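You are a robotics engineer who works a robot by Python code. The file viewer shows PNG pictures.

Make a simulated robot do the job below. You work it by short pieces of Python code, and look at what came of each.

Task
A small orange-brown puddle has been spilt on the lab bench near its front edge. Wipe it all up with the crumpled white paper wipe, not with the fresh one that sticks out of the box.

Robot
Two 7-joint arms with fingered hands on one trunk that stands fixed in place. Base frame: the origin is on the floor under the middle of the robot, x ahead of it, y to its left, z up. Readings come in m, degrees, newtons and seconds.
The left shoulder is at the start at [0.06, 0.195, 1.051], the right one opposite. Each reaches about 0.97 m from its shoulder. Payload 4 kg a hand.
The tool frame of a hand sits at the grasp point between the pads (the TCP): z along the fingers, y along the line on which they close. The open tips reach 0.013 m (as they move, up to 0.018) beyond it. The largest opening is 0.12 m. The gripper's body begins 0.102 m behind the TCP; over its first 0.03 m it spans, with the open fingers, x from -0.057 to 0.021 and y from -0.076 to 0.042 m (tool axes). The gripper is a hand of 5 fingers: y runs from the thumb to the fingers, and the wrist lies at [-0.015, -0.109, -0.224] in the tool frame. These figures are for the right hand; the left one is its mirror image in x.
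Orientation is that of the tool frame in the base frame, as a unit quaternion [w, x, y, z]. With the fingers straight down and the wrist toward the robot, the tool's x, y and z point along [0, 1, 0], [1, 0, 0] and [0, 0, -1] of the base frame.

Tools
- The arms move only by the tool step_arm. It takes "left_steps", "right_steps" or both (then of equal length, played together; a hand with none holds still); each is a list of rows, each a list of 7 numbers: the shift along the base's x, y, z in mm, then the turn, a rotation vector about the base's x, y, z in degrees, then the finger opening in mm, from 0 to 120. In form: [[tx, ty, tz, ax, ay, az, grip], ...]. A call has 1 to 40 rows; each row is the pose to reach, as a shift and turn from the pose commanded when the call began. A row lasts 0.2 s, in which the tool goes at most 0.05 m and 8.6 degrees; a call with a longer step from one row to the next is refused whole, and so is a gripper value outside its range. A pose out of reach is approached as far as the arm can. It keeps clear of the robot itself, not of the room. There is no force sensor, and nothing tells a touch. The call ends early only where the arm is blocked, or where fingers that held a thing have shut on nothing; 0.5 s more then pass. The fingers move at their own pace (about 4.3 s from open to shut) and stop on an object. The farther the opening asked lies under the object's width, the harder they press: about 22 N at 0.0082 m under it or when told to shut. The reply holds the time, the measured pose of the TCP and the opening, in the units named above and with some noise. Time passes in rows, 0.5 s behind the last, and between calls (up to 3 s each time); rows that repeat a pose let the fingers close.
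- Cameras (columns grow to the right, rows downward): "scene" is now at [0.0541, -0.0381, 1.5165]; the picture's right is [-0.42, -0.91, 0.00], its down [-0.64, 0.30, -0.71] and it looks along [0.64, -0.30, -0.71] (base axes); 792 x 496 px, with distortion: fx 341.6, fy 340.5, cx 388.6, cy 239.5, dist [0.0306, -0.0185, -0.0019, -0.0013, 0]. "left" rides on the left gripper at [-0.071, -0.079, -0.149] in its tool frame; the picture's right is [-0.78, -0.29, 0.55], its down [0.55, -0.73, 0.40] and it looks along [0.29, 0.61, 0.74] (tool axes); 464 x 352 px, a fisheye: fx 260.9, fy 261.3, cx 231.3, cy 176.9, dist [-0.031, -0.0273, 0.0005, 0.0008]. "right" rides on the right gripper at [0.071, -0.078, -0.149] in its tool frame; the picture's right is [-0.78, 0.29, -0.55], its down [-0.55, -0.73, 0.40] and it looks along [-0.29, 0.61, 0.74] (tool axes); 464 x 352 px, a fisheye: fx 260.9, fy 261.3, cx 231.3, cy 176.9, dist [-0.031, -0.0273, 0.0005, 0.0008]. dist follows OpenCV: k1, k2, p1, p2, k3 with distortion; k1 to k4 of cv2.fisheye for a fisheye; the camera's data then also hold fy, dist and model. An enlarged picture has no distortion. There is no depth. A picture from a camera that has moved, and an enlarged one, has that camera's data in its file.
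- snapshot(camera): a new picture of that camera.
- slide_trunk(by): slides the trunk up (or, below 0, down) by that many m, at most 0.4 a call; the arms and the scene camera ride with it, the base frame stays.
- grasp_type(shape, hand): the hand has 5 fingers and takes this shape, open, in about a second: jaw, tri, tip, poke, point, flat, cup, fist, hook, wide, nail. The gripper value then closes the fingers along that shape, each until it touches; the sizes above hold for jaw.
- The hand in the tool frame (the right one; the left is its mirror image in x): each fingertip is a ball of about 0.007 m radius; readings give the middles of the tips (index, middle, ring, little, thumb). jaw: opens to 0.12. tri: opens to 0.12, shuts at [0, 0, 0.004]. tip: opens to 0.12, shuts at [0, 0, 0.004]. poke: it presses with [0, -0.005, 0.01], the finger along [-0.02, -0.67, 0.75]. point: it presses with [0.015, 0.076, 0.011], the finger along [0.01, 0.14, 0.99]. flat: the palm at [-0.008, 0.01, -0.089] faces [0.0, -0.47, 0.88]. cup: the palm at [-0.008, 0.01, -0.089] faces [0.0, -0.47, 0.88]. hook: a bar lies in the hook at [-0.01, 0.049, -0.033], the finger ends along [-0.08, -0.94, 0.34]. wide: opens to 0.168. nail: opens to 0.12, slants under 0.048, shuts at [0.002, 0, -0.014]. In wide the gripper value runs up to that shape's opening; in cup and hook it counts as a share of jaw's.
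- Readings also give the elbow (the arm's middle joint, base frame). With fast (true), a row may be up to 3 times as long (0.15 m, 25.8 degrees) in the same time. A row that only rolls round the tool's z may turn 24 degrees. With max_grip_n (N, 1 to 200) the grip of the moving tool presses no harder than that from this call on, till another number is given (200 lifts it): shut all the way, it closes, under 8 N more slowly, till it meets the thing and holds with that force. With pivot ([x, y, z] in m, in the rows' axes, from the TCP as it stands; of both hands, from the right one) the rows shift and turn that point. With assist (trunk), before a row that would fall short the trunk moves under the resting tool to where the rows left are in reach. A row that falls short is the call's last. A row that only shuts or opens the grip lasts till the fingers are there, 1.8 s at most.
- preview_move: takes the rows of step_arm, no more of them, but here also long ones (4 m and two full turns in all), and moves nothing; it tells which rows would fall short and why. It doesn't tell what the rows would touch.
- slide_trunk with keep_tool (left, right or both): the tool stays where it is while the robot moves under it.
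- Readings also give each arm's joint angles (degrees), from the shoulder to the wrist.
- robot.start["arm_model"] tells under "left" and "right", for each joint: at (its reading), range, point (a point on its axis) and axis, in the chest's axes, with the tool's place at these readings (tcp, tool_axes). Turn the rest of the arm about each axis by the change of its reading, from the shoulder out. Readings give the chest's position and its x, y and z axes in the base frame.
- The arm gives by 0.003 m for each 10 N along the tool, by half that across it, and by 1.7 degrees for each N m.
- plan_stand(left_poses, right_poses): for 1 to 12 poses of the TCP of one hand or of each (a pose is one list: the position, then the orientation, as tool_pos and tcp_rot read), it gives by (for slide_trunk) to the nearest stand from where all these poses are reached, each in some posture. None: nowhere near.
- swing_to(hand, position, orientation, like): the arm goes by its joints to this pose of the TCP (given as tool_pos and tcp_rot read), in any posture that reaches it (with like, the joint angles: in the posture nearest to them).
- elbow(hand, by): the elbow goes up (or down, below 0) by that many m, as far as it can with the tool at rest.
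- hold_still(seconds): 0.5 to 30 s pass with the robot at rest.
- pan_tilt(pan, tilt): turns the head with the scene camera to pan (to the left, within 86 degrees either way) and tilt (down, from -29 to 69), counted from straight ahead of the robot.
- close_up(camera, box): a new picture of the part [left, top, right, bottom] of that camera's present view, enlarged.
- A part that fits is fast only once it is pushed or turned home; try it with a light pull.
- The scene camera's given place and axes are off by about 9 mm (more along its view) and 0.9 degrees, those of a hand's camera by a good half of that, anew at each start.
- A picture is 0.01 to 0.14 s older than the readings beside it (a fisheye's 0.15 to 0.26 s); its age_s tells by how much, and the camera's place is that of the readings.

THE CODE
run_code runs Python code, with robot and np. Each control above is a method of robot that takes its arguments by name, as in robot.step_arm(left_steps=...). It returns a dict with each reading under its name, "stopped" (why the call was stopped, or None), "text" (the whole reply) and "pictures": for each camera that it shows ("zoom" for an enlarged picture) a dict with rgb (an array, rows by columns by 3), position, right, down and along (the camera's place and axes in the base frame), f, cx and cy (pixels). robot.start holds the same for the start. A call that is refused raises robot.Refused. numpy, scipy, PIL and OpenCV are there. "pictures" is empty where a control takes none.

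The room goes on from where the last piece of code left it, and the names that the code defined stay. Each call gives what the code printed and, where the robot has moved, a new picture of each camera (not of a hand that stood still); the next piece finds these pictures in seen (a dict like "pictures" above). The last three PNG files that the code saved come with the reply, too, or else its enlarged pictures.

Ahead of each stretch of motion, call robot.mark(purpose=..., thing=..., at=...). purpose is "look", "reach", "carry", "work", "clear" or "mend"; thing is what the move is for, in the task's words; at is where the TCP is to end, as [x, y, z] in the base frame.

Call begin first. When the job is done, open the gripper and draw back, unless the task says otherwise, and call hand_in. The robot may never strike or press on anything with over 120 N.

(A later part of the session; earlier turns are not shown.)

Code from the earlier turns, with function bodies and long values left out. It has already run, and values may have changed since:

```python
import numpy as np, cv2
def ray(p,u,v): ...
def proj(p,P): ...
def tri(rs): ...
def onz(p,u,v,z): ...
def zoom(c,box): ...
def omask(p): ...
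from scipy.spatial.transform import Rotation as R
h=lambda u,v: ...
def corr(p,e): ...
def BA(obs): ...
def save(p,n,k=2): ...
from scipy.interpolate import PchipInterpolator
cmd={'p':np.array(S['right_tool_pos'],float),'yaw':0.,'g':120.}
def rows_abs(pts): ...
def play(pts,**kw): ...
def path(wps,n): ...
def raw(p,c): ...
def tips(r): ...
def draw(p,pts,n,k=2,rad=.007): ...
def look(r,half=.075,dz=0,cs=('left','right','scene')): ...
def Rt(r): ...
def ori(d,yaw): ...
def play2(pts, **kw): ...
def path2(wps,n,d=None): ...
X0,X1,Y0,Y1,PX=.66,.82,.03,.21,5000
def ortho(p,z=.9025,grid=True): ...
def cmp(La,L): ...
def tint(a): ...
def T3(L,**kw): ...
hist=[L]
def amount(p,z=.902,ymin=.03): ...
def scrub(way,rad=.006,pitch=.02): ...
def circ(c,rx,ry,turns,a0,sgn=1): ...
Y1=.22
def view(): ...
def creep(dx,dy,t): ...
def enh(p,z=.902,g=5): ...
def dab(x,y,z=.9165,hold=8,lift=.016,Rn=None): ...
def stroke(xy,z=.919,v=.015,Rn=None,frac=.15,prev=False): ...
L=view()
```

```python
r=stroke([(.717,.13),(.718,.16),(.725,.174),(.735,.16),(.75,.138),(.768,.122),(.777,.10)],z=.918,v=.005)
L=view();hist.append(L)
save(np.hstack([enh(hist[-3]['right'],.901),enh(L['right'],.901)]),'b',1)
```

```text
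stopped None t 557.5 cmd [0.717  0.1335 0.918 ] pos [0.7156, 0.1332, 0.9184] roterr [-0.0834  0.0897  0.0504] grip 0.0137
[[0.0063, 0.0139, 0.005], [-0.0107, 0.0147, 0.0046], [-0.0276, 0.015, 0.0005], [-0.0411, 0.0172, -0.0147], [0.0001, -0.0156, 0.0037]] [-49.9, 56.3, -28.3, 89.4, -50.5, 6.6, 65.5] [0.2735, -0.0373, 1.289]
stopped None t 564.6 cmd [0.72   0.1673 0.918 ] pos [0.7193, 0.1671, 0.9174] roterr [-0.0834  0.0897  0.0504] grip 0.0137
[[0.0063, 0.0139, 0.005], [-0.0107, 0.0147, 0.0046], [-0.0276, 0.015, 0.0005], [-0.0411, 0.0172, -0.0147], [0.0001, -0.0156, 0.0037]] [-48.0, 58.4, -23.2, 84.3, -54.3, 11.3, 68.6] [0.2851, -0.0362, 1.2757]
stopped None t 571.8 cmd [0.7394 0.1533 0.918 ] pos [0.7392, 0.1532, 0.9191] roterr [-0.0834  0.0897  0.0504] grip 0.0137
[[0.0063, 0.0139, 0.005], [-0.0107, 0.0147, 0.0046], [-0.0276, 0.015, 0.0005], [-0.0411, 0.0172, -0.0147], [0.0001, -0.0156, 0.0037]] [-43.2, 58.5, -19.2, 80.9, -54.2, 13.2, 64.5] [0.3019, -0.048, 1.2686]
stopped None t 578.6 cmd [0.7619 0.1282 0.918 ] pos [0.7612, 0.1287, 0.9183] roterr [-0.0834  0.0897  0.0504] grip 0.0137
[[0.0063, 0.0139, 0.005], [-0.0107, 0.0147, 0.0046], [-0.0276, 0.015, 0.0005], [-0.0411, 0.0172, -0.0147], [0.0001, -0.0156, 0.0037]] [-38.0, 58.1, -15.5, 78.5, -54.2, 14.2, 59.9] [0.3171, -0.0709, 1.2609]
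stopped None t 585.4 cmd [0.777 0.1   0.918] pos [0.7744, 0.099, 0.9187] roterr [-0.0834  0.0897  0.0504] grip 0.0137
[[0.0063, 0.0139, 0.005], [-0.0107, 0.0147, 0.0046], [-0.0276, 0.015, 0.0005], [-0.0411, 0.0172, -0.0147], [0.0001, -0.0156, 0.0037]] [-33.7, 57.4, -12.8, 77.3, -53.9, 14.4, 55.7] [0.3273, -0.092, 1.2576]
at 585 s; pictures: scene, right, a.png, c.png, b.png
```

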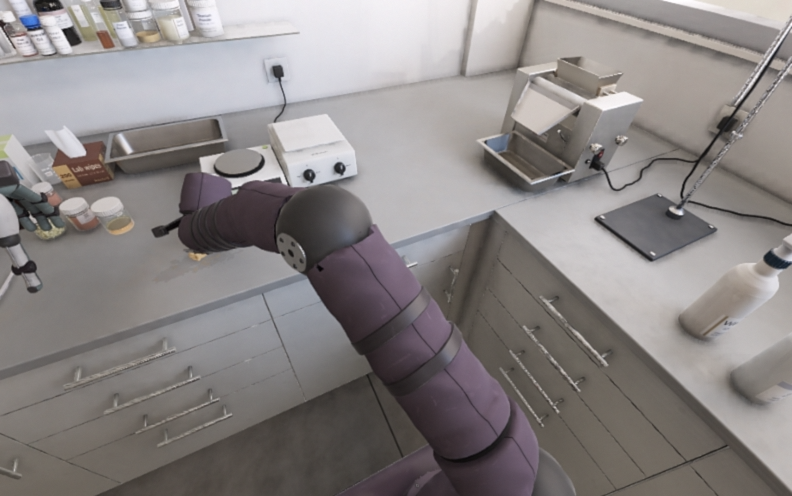

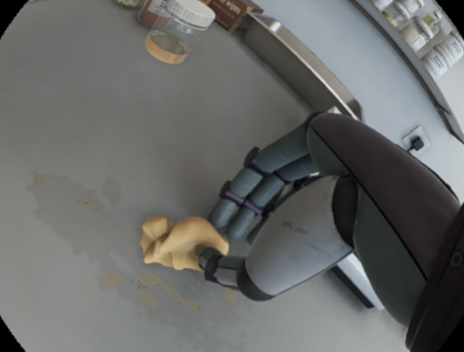

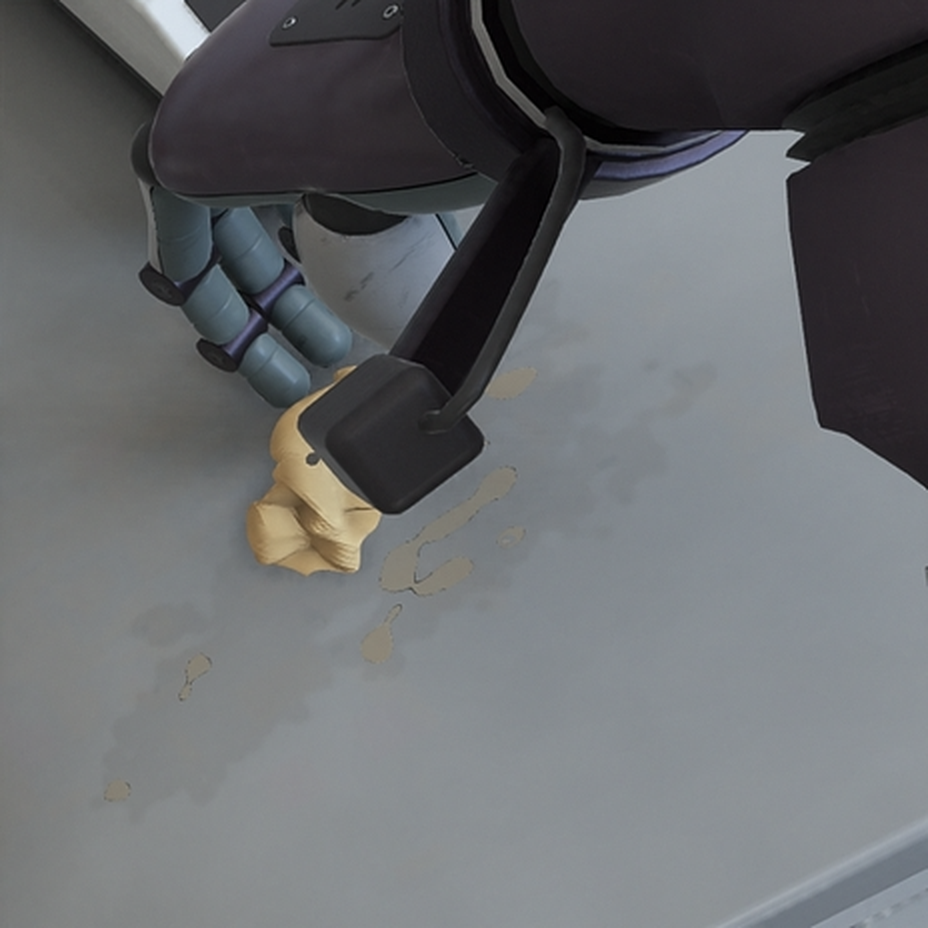

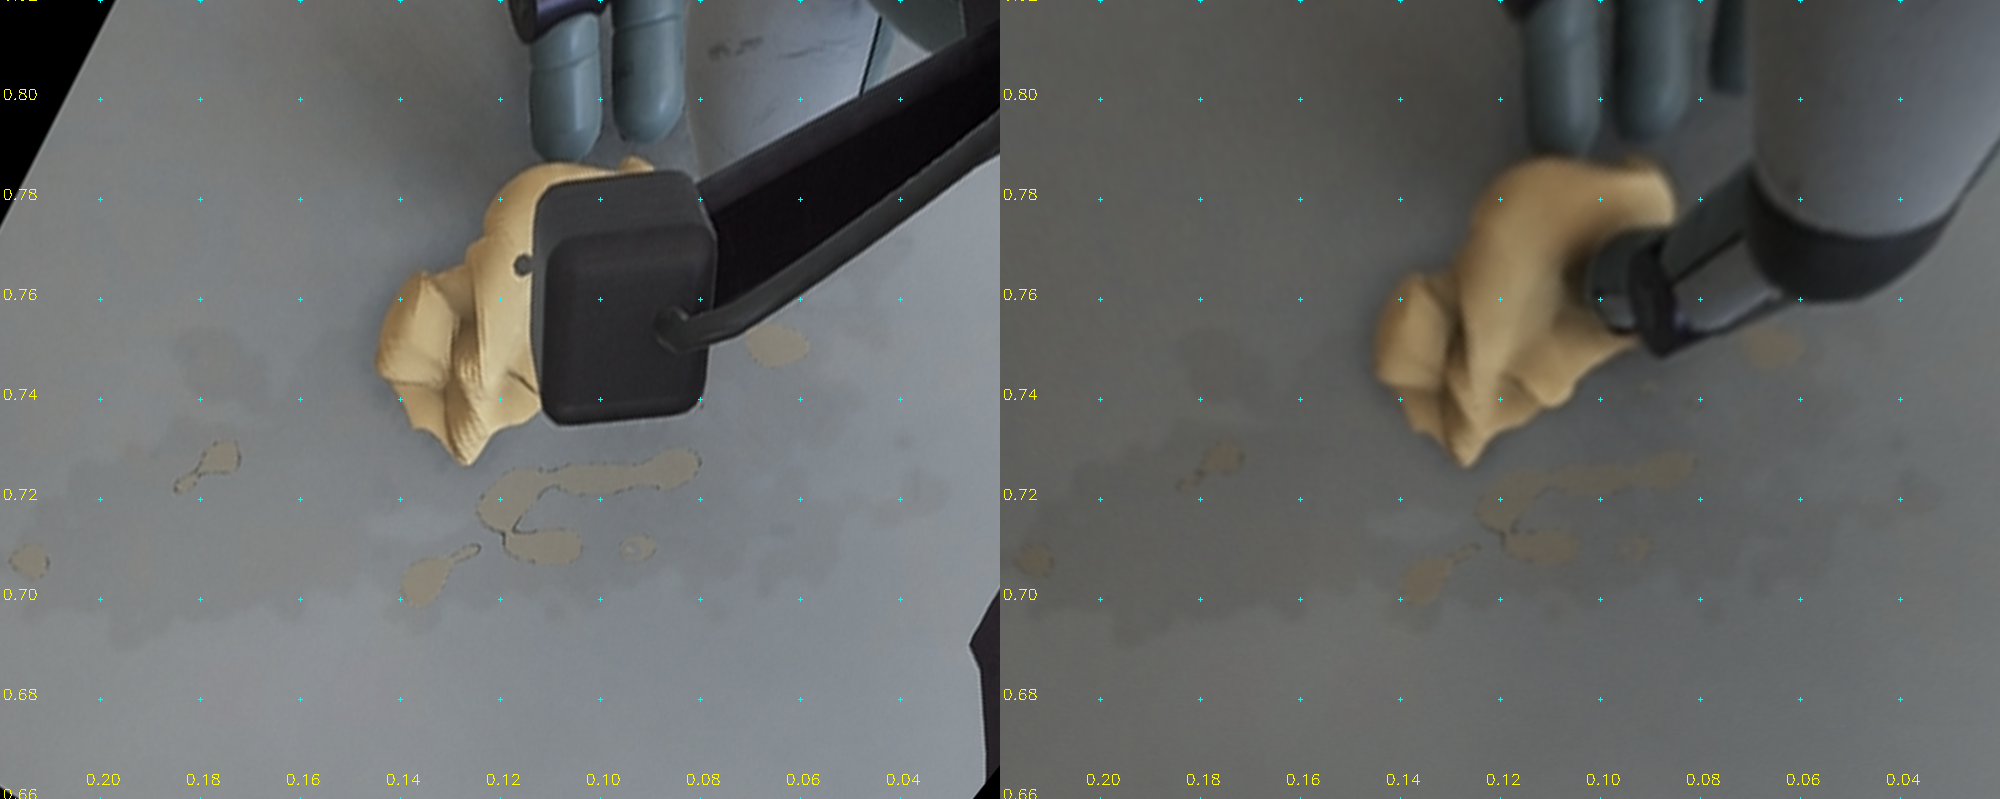

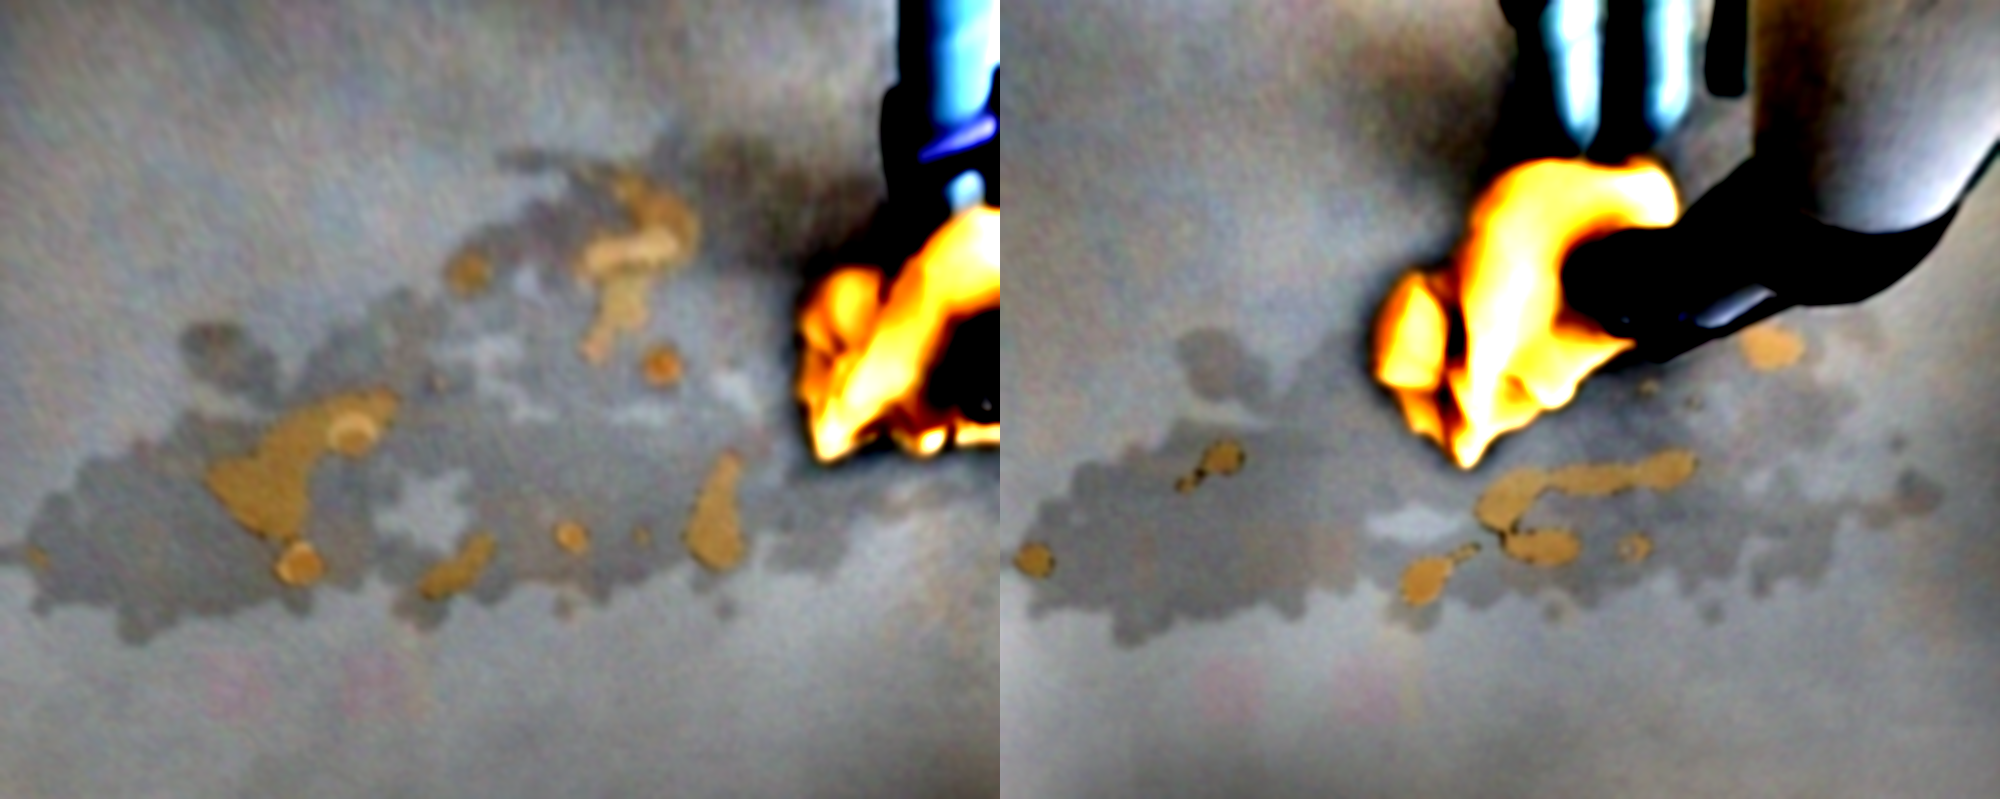

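```python
def pale(p,z,box):
    a=cv2.GaussianBlur(ortho(p,z,False).astype(np.float32),(0,0),2);rb=2.2*np.log((a[...,0]+1)/(a[...,2]+1))
    x0,x1,y0,y1=box;s=rb[int((X1-x1)*PX):int((X1-x0)*PX),int((Y1-y1)*PX):int((Y1-y0)*PX)]
    return ((s-np.median(s))>.16).sum()/25
bx=(.69,.7265,.04,.22)
print(pale(L['left'],.902,bx),pale(L['right'],.901,bx));L0=L
for i in range(2):
    r=robot.hold_still(seconds=30);L=view();print(pale(L['left'],.902,bx),pale(L['right'],.901,bx))
hist.append(L)
save(np.hstack([enh(L0['left']),enh(L['left'])]),'b',1)
```

```text
503.48 501.68
517.88 527.08
463.12 464.24
at 645 s; pictures: scene, a.png, c.png, b.png
```

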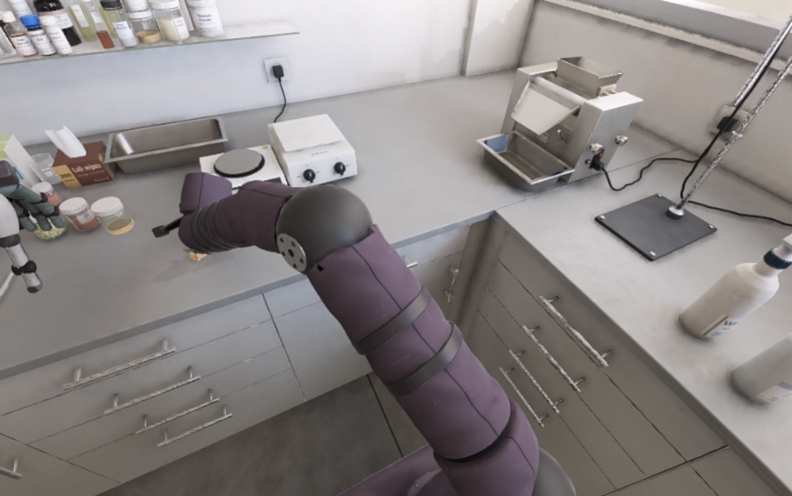

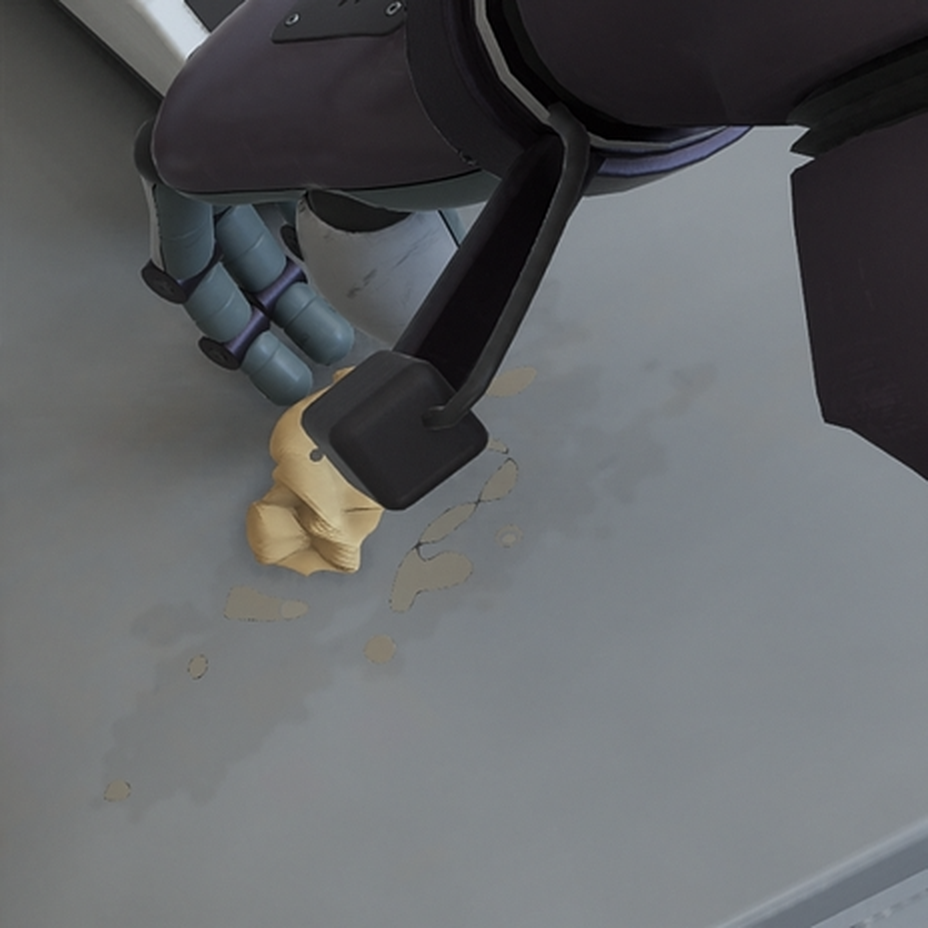

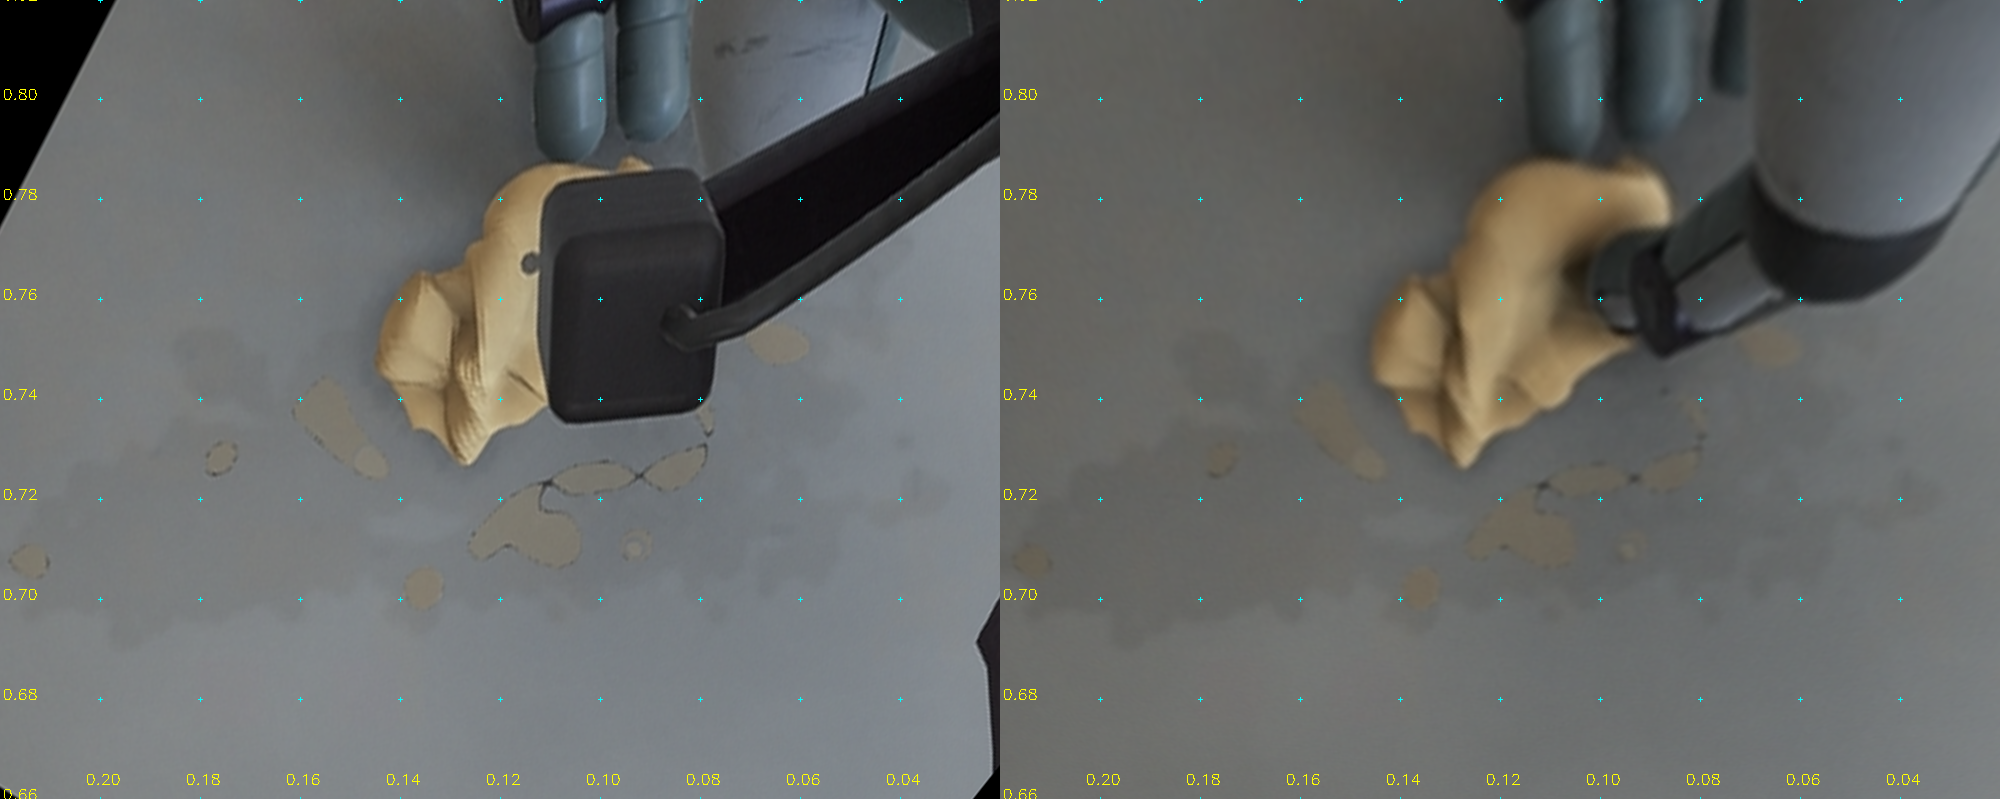

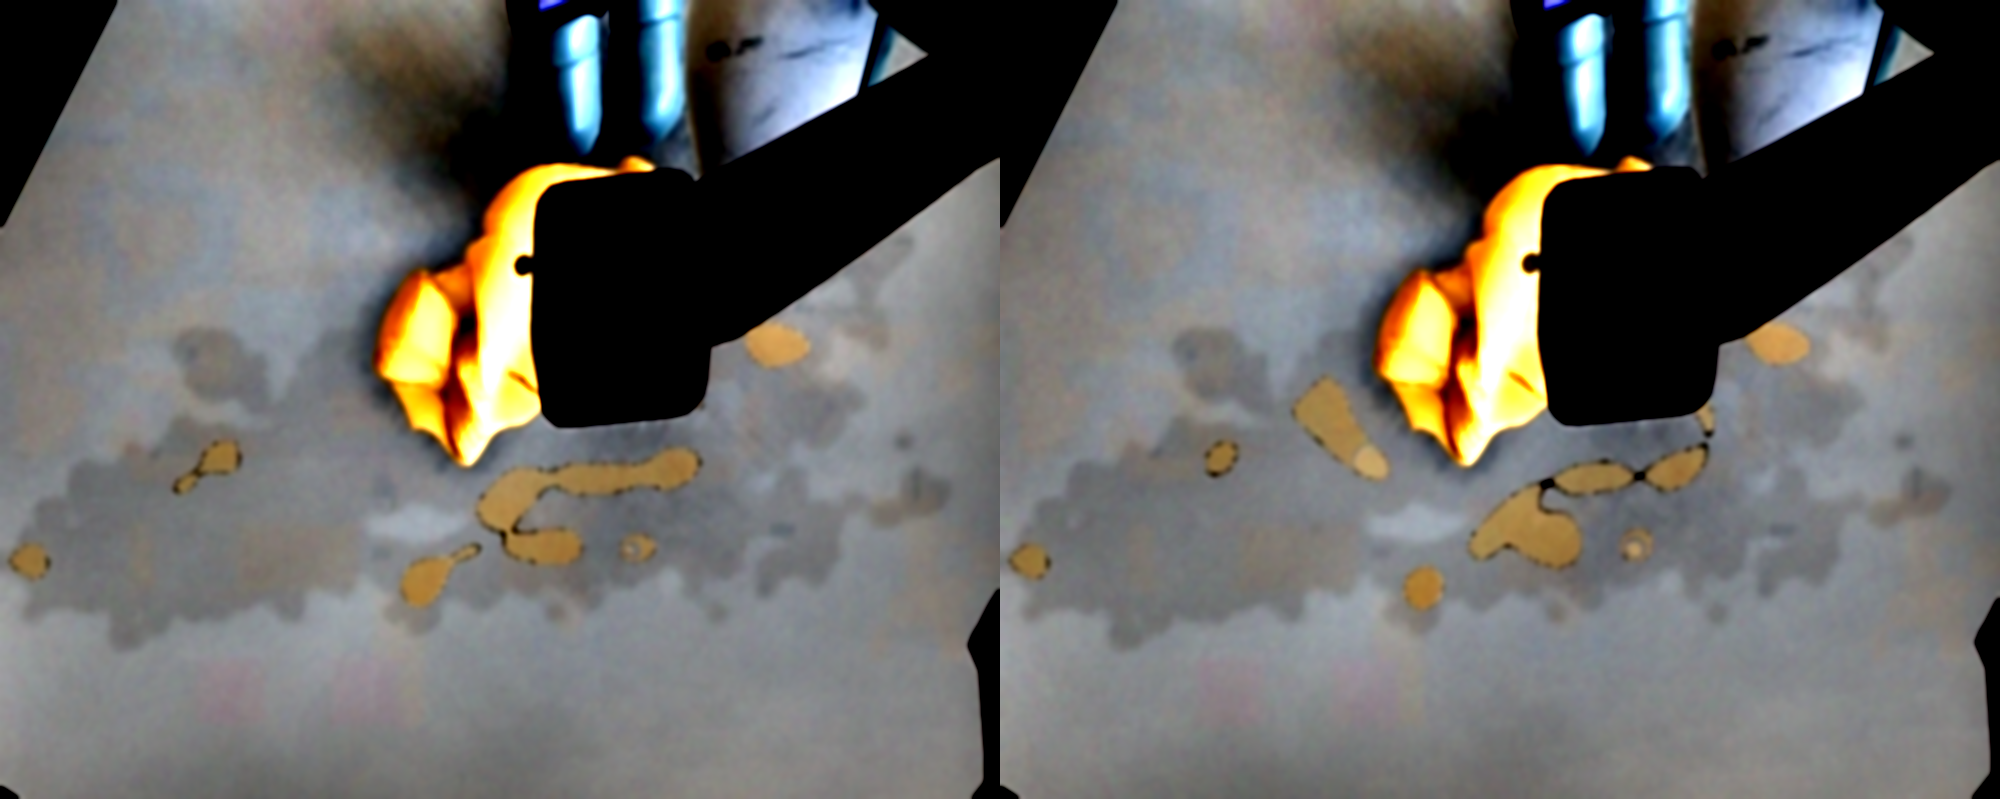

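```python
robot.mark(purpose='work',thing='take the paper wipe lightly and lift it to blot',at=[.775,.103,.932])
r=play2([[.776,.102,.918,0,0,0,10],[.775,.103,.918,0,0,0,6],[.775,.103,.918,0,0,0,3.5]],max_grip_n=2)
r=play2(path2([[.775,.103,.932,0,0,0,3.5]],4))
L=look(r,half=.06,dz=-.015,cs=('left','right','scene'))
```

```text
stopped None t 647.4 cmd [0.775 0.103 0.918] pos [0.7732, 0.1025, 0.9182] roterr [-0.0834  0.0897  0.0504] grip 0.0035
[[0.0058, 0.0087, 0.0055], [-0.011, 0.0107, 0.0038], [-0.0269, 0.0058, -0.0005], [-0.042, 0.0078, -0.0146], [0.0014, -0.0065, 0.0042]] [-34.2, 57.5, -13.4, 77.6, -53.9, 14.1, 56.3] [0.3292, -0.0894, 1.2555]
stopped None t 648.7 cmd [0.775 0.103 0.932] pos [0.7737, 0.1033, 0.9314] roterr [-0.0834  0.0897  0.0504] grip 0.0014
[[0.0058, 0.0087, 0.0055], [-0.0112, 0.0097, 0.0041], [-0.0281, 0.0032, -0.0002], [-0.0423, 0.0068, -0.0149], [0.0005, -0.0072, 0.0039]] [-33.4, 56.3, -11.1, 77.0, -53.4, 16.4, 54.4] [0.327, -0.0951, 1.2634]
at 649 s; pictures: scene, right, a.png, b.png, c.png
```

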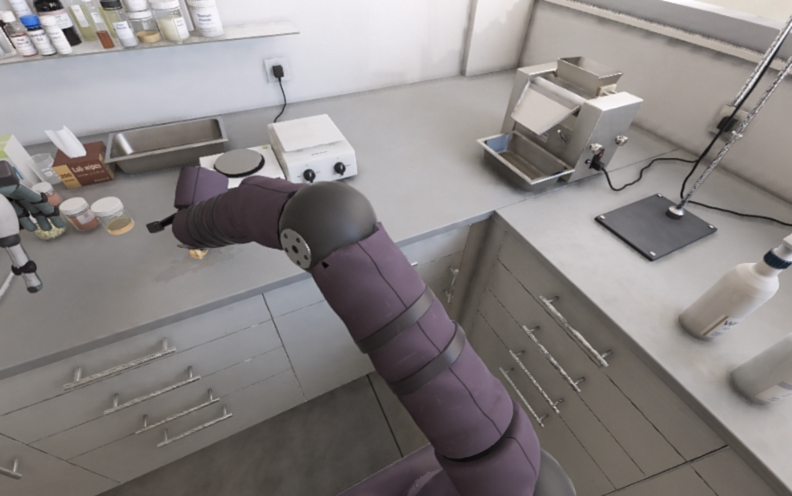

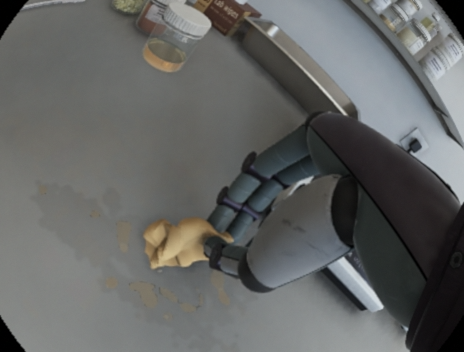

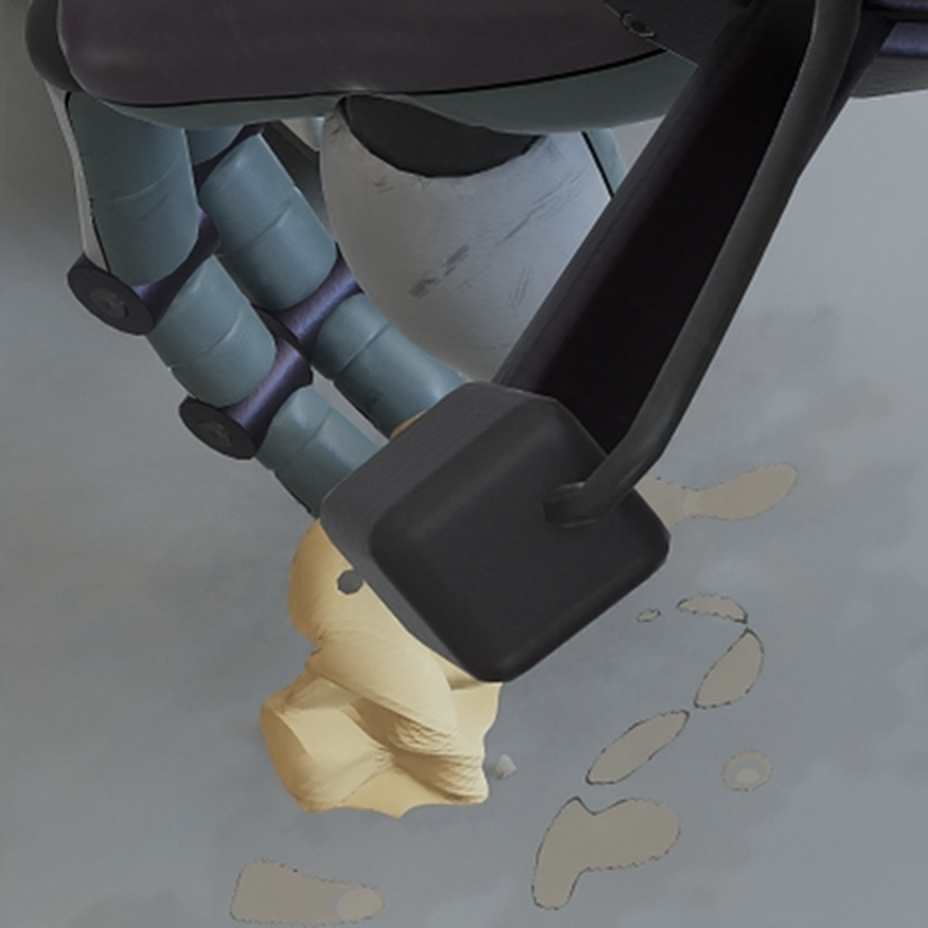

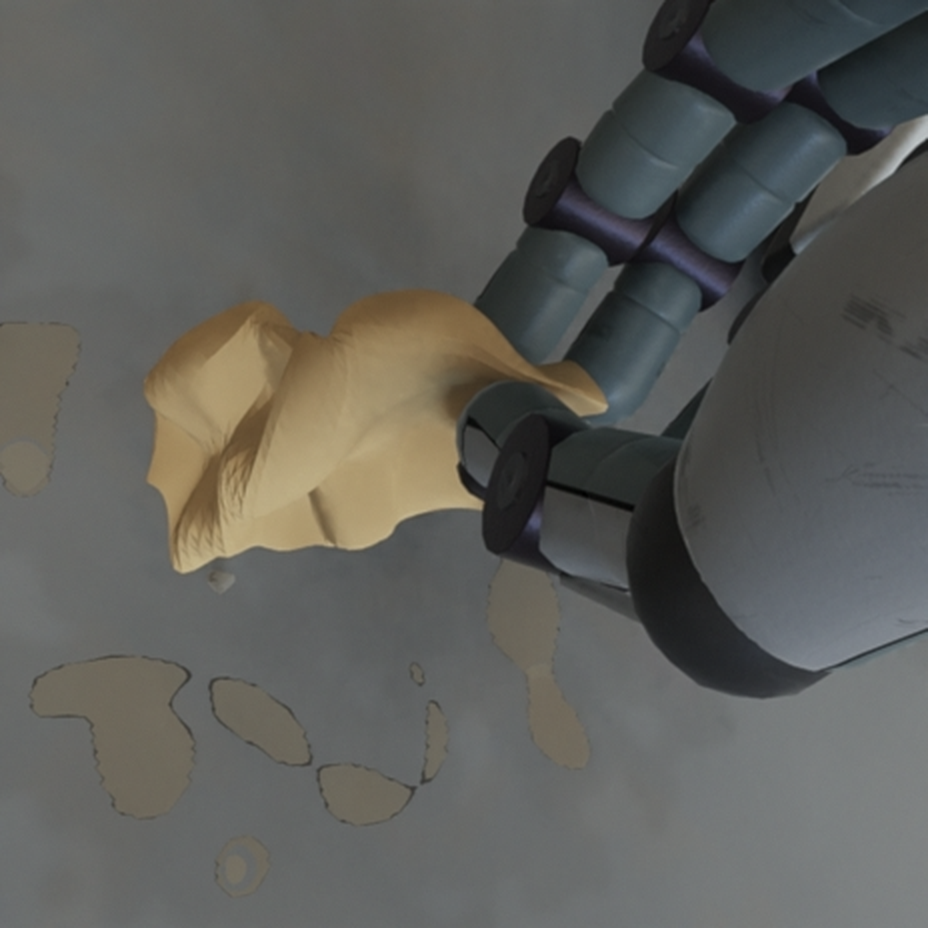

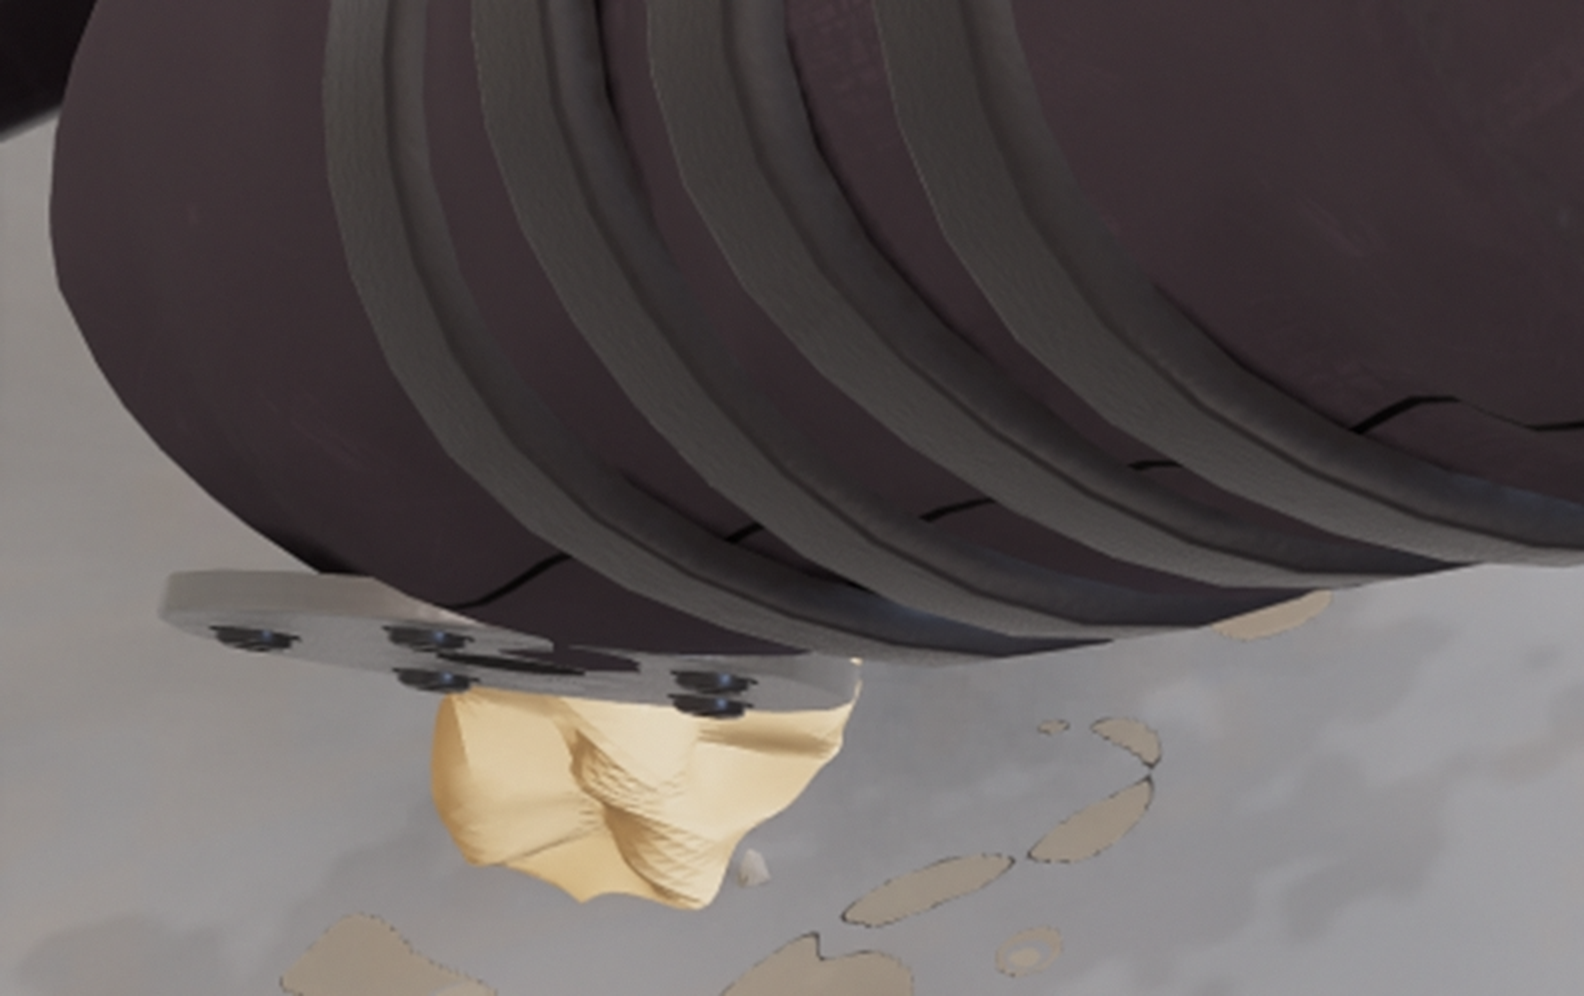

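```python
T3(L,a=[(485,802),(181,572),(708,908)],b=[(399,817),(148,482),(586,902)],c=[(313,653),(325,338)],d=[(502,683),(350,548),(842,748)],bead=[(503,768),(221,580),(752,868)])
save(np.hstack([ortho(L['left'],.902),ortho(L['right'],.901)]),'c',1)
```

```text
a [0.73   0.1214 0.9034] tool [ 0.029  -0.0407  0.0228] [0.0011 0.0004 0.0007]
b [0.7354 0.1324 0.9042] tool [ 0.0381 -0.0325  0.0234] [0.0008 0.0003 0.0007]
c [0.7632 0.1283 0.9139] tool [ 0.0266 -0.0057  0.0173] [0.0001 0.0001]
d [0.7473 0.1068 0.9038] tool [ 0.0101 -0.0282  0.0239] [0.0025 0.0017 0.0009]
bead [0.7323 0.1166 0.9048] tool [ 0.0238 -0.0396  0.0214] [0.0009 0.0002 0.0008]
at 649 s; pictures: c.png
```

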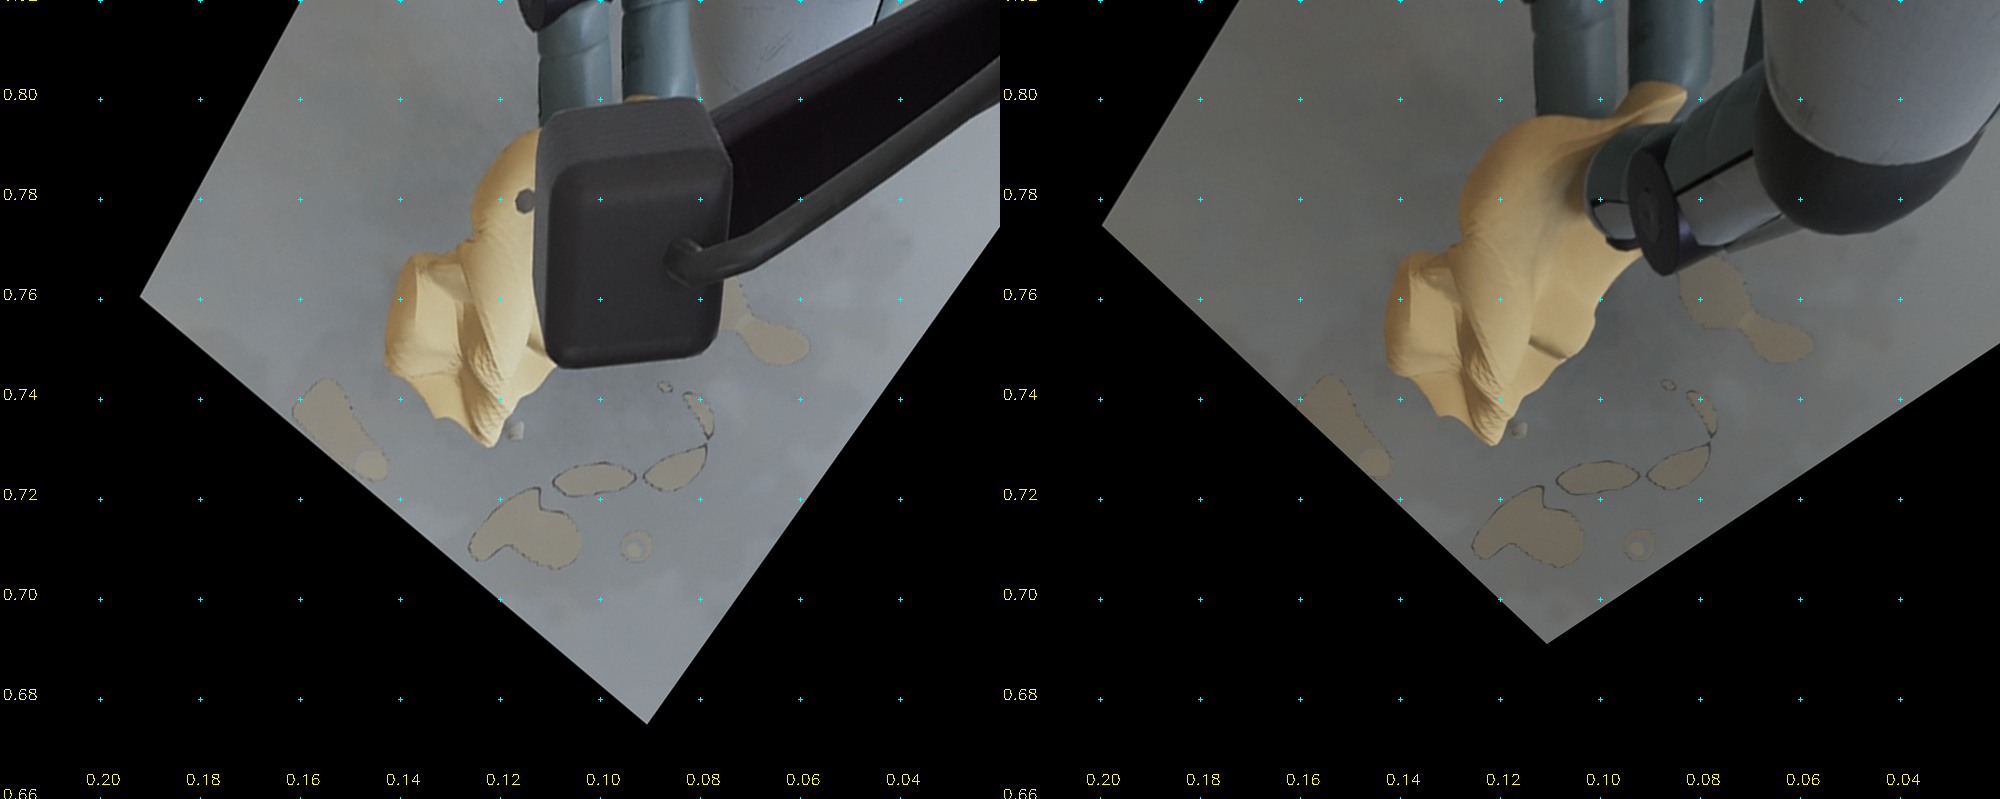

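```python
Rn=ori((-.02,-.15,.99),30);rv=(Rn*cmd['R'].inv()).as_rotvec(degrees=True)
robot.mark(purpose='mend',thing='grip the paper wipe at its middle',at=[.763,.114,.9175])
pts=path2([[.775,.103,.92,0,0,0,3.5]],3)+[[.775,.103,.919,0,0,0,20]]
for s in (.15,.45,.8,1): pts.append([.775-.012*s,.103+.011*s,.919-.0015*s,*(rv*s),20])
pts+=[[.763,.114,.9175,*rv,g] for g in (12,6,1)]
r=play2(pts,max_grip_n=4)
r=play2(path2([[.763,.114,.936,0,0,0,1]],5))
L=look(r,half=.06,dz=-.015,cs=('left','right'))
```

```text
stopped None t 652.7 cmd [0.763  0.114  0.9175] pos [0.7613, 0.1132, 0.9172] roterr [-0.0326 -0.2671  0.0683] grip 0.0
[[0.0067, 0.0044, 0.0061], [-0.0119, 0.0019, 0.0068], [-0.0277, -0.0008, 0.0003], [-0.0413, 0.0029, -0.0153], [0.0009, -0.0086, 0.0053]] [-22.5, 55.0, 4.2, 78.5, -54.8, 14.4, 36.8] [0.3496, -0.1409, 1.2564]
stopped None t 654.2 cmd [0.763 0.114 0.936] pos [0.7627, 0.1129, 0.9357] roterr [-0.0326 -0.2671  0.0683] grip 0.0
[[0.0077, 0.0037, 0.0062], [-0.011, 0.0024, 0.005], [-0.0277, -0.0008, 0.0003], [-0.0413, 0.0029, -0.0153], [0.0009, -0.0086, 0.0053]] [-21.4, 53.8, 7.0, 77.6, -54.0, 17.3, 34.6] [0.3447, -0.1479, 1.2596]
at 654 s; pictures: scene, right, a.png, b.png
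```

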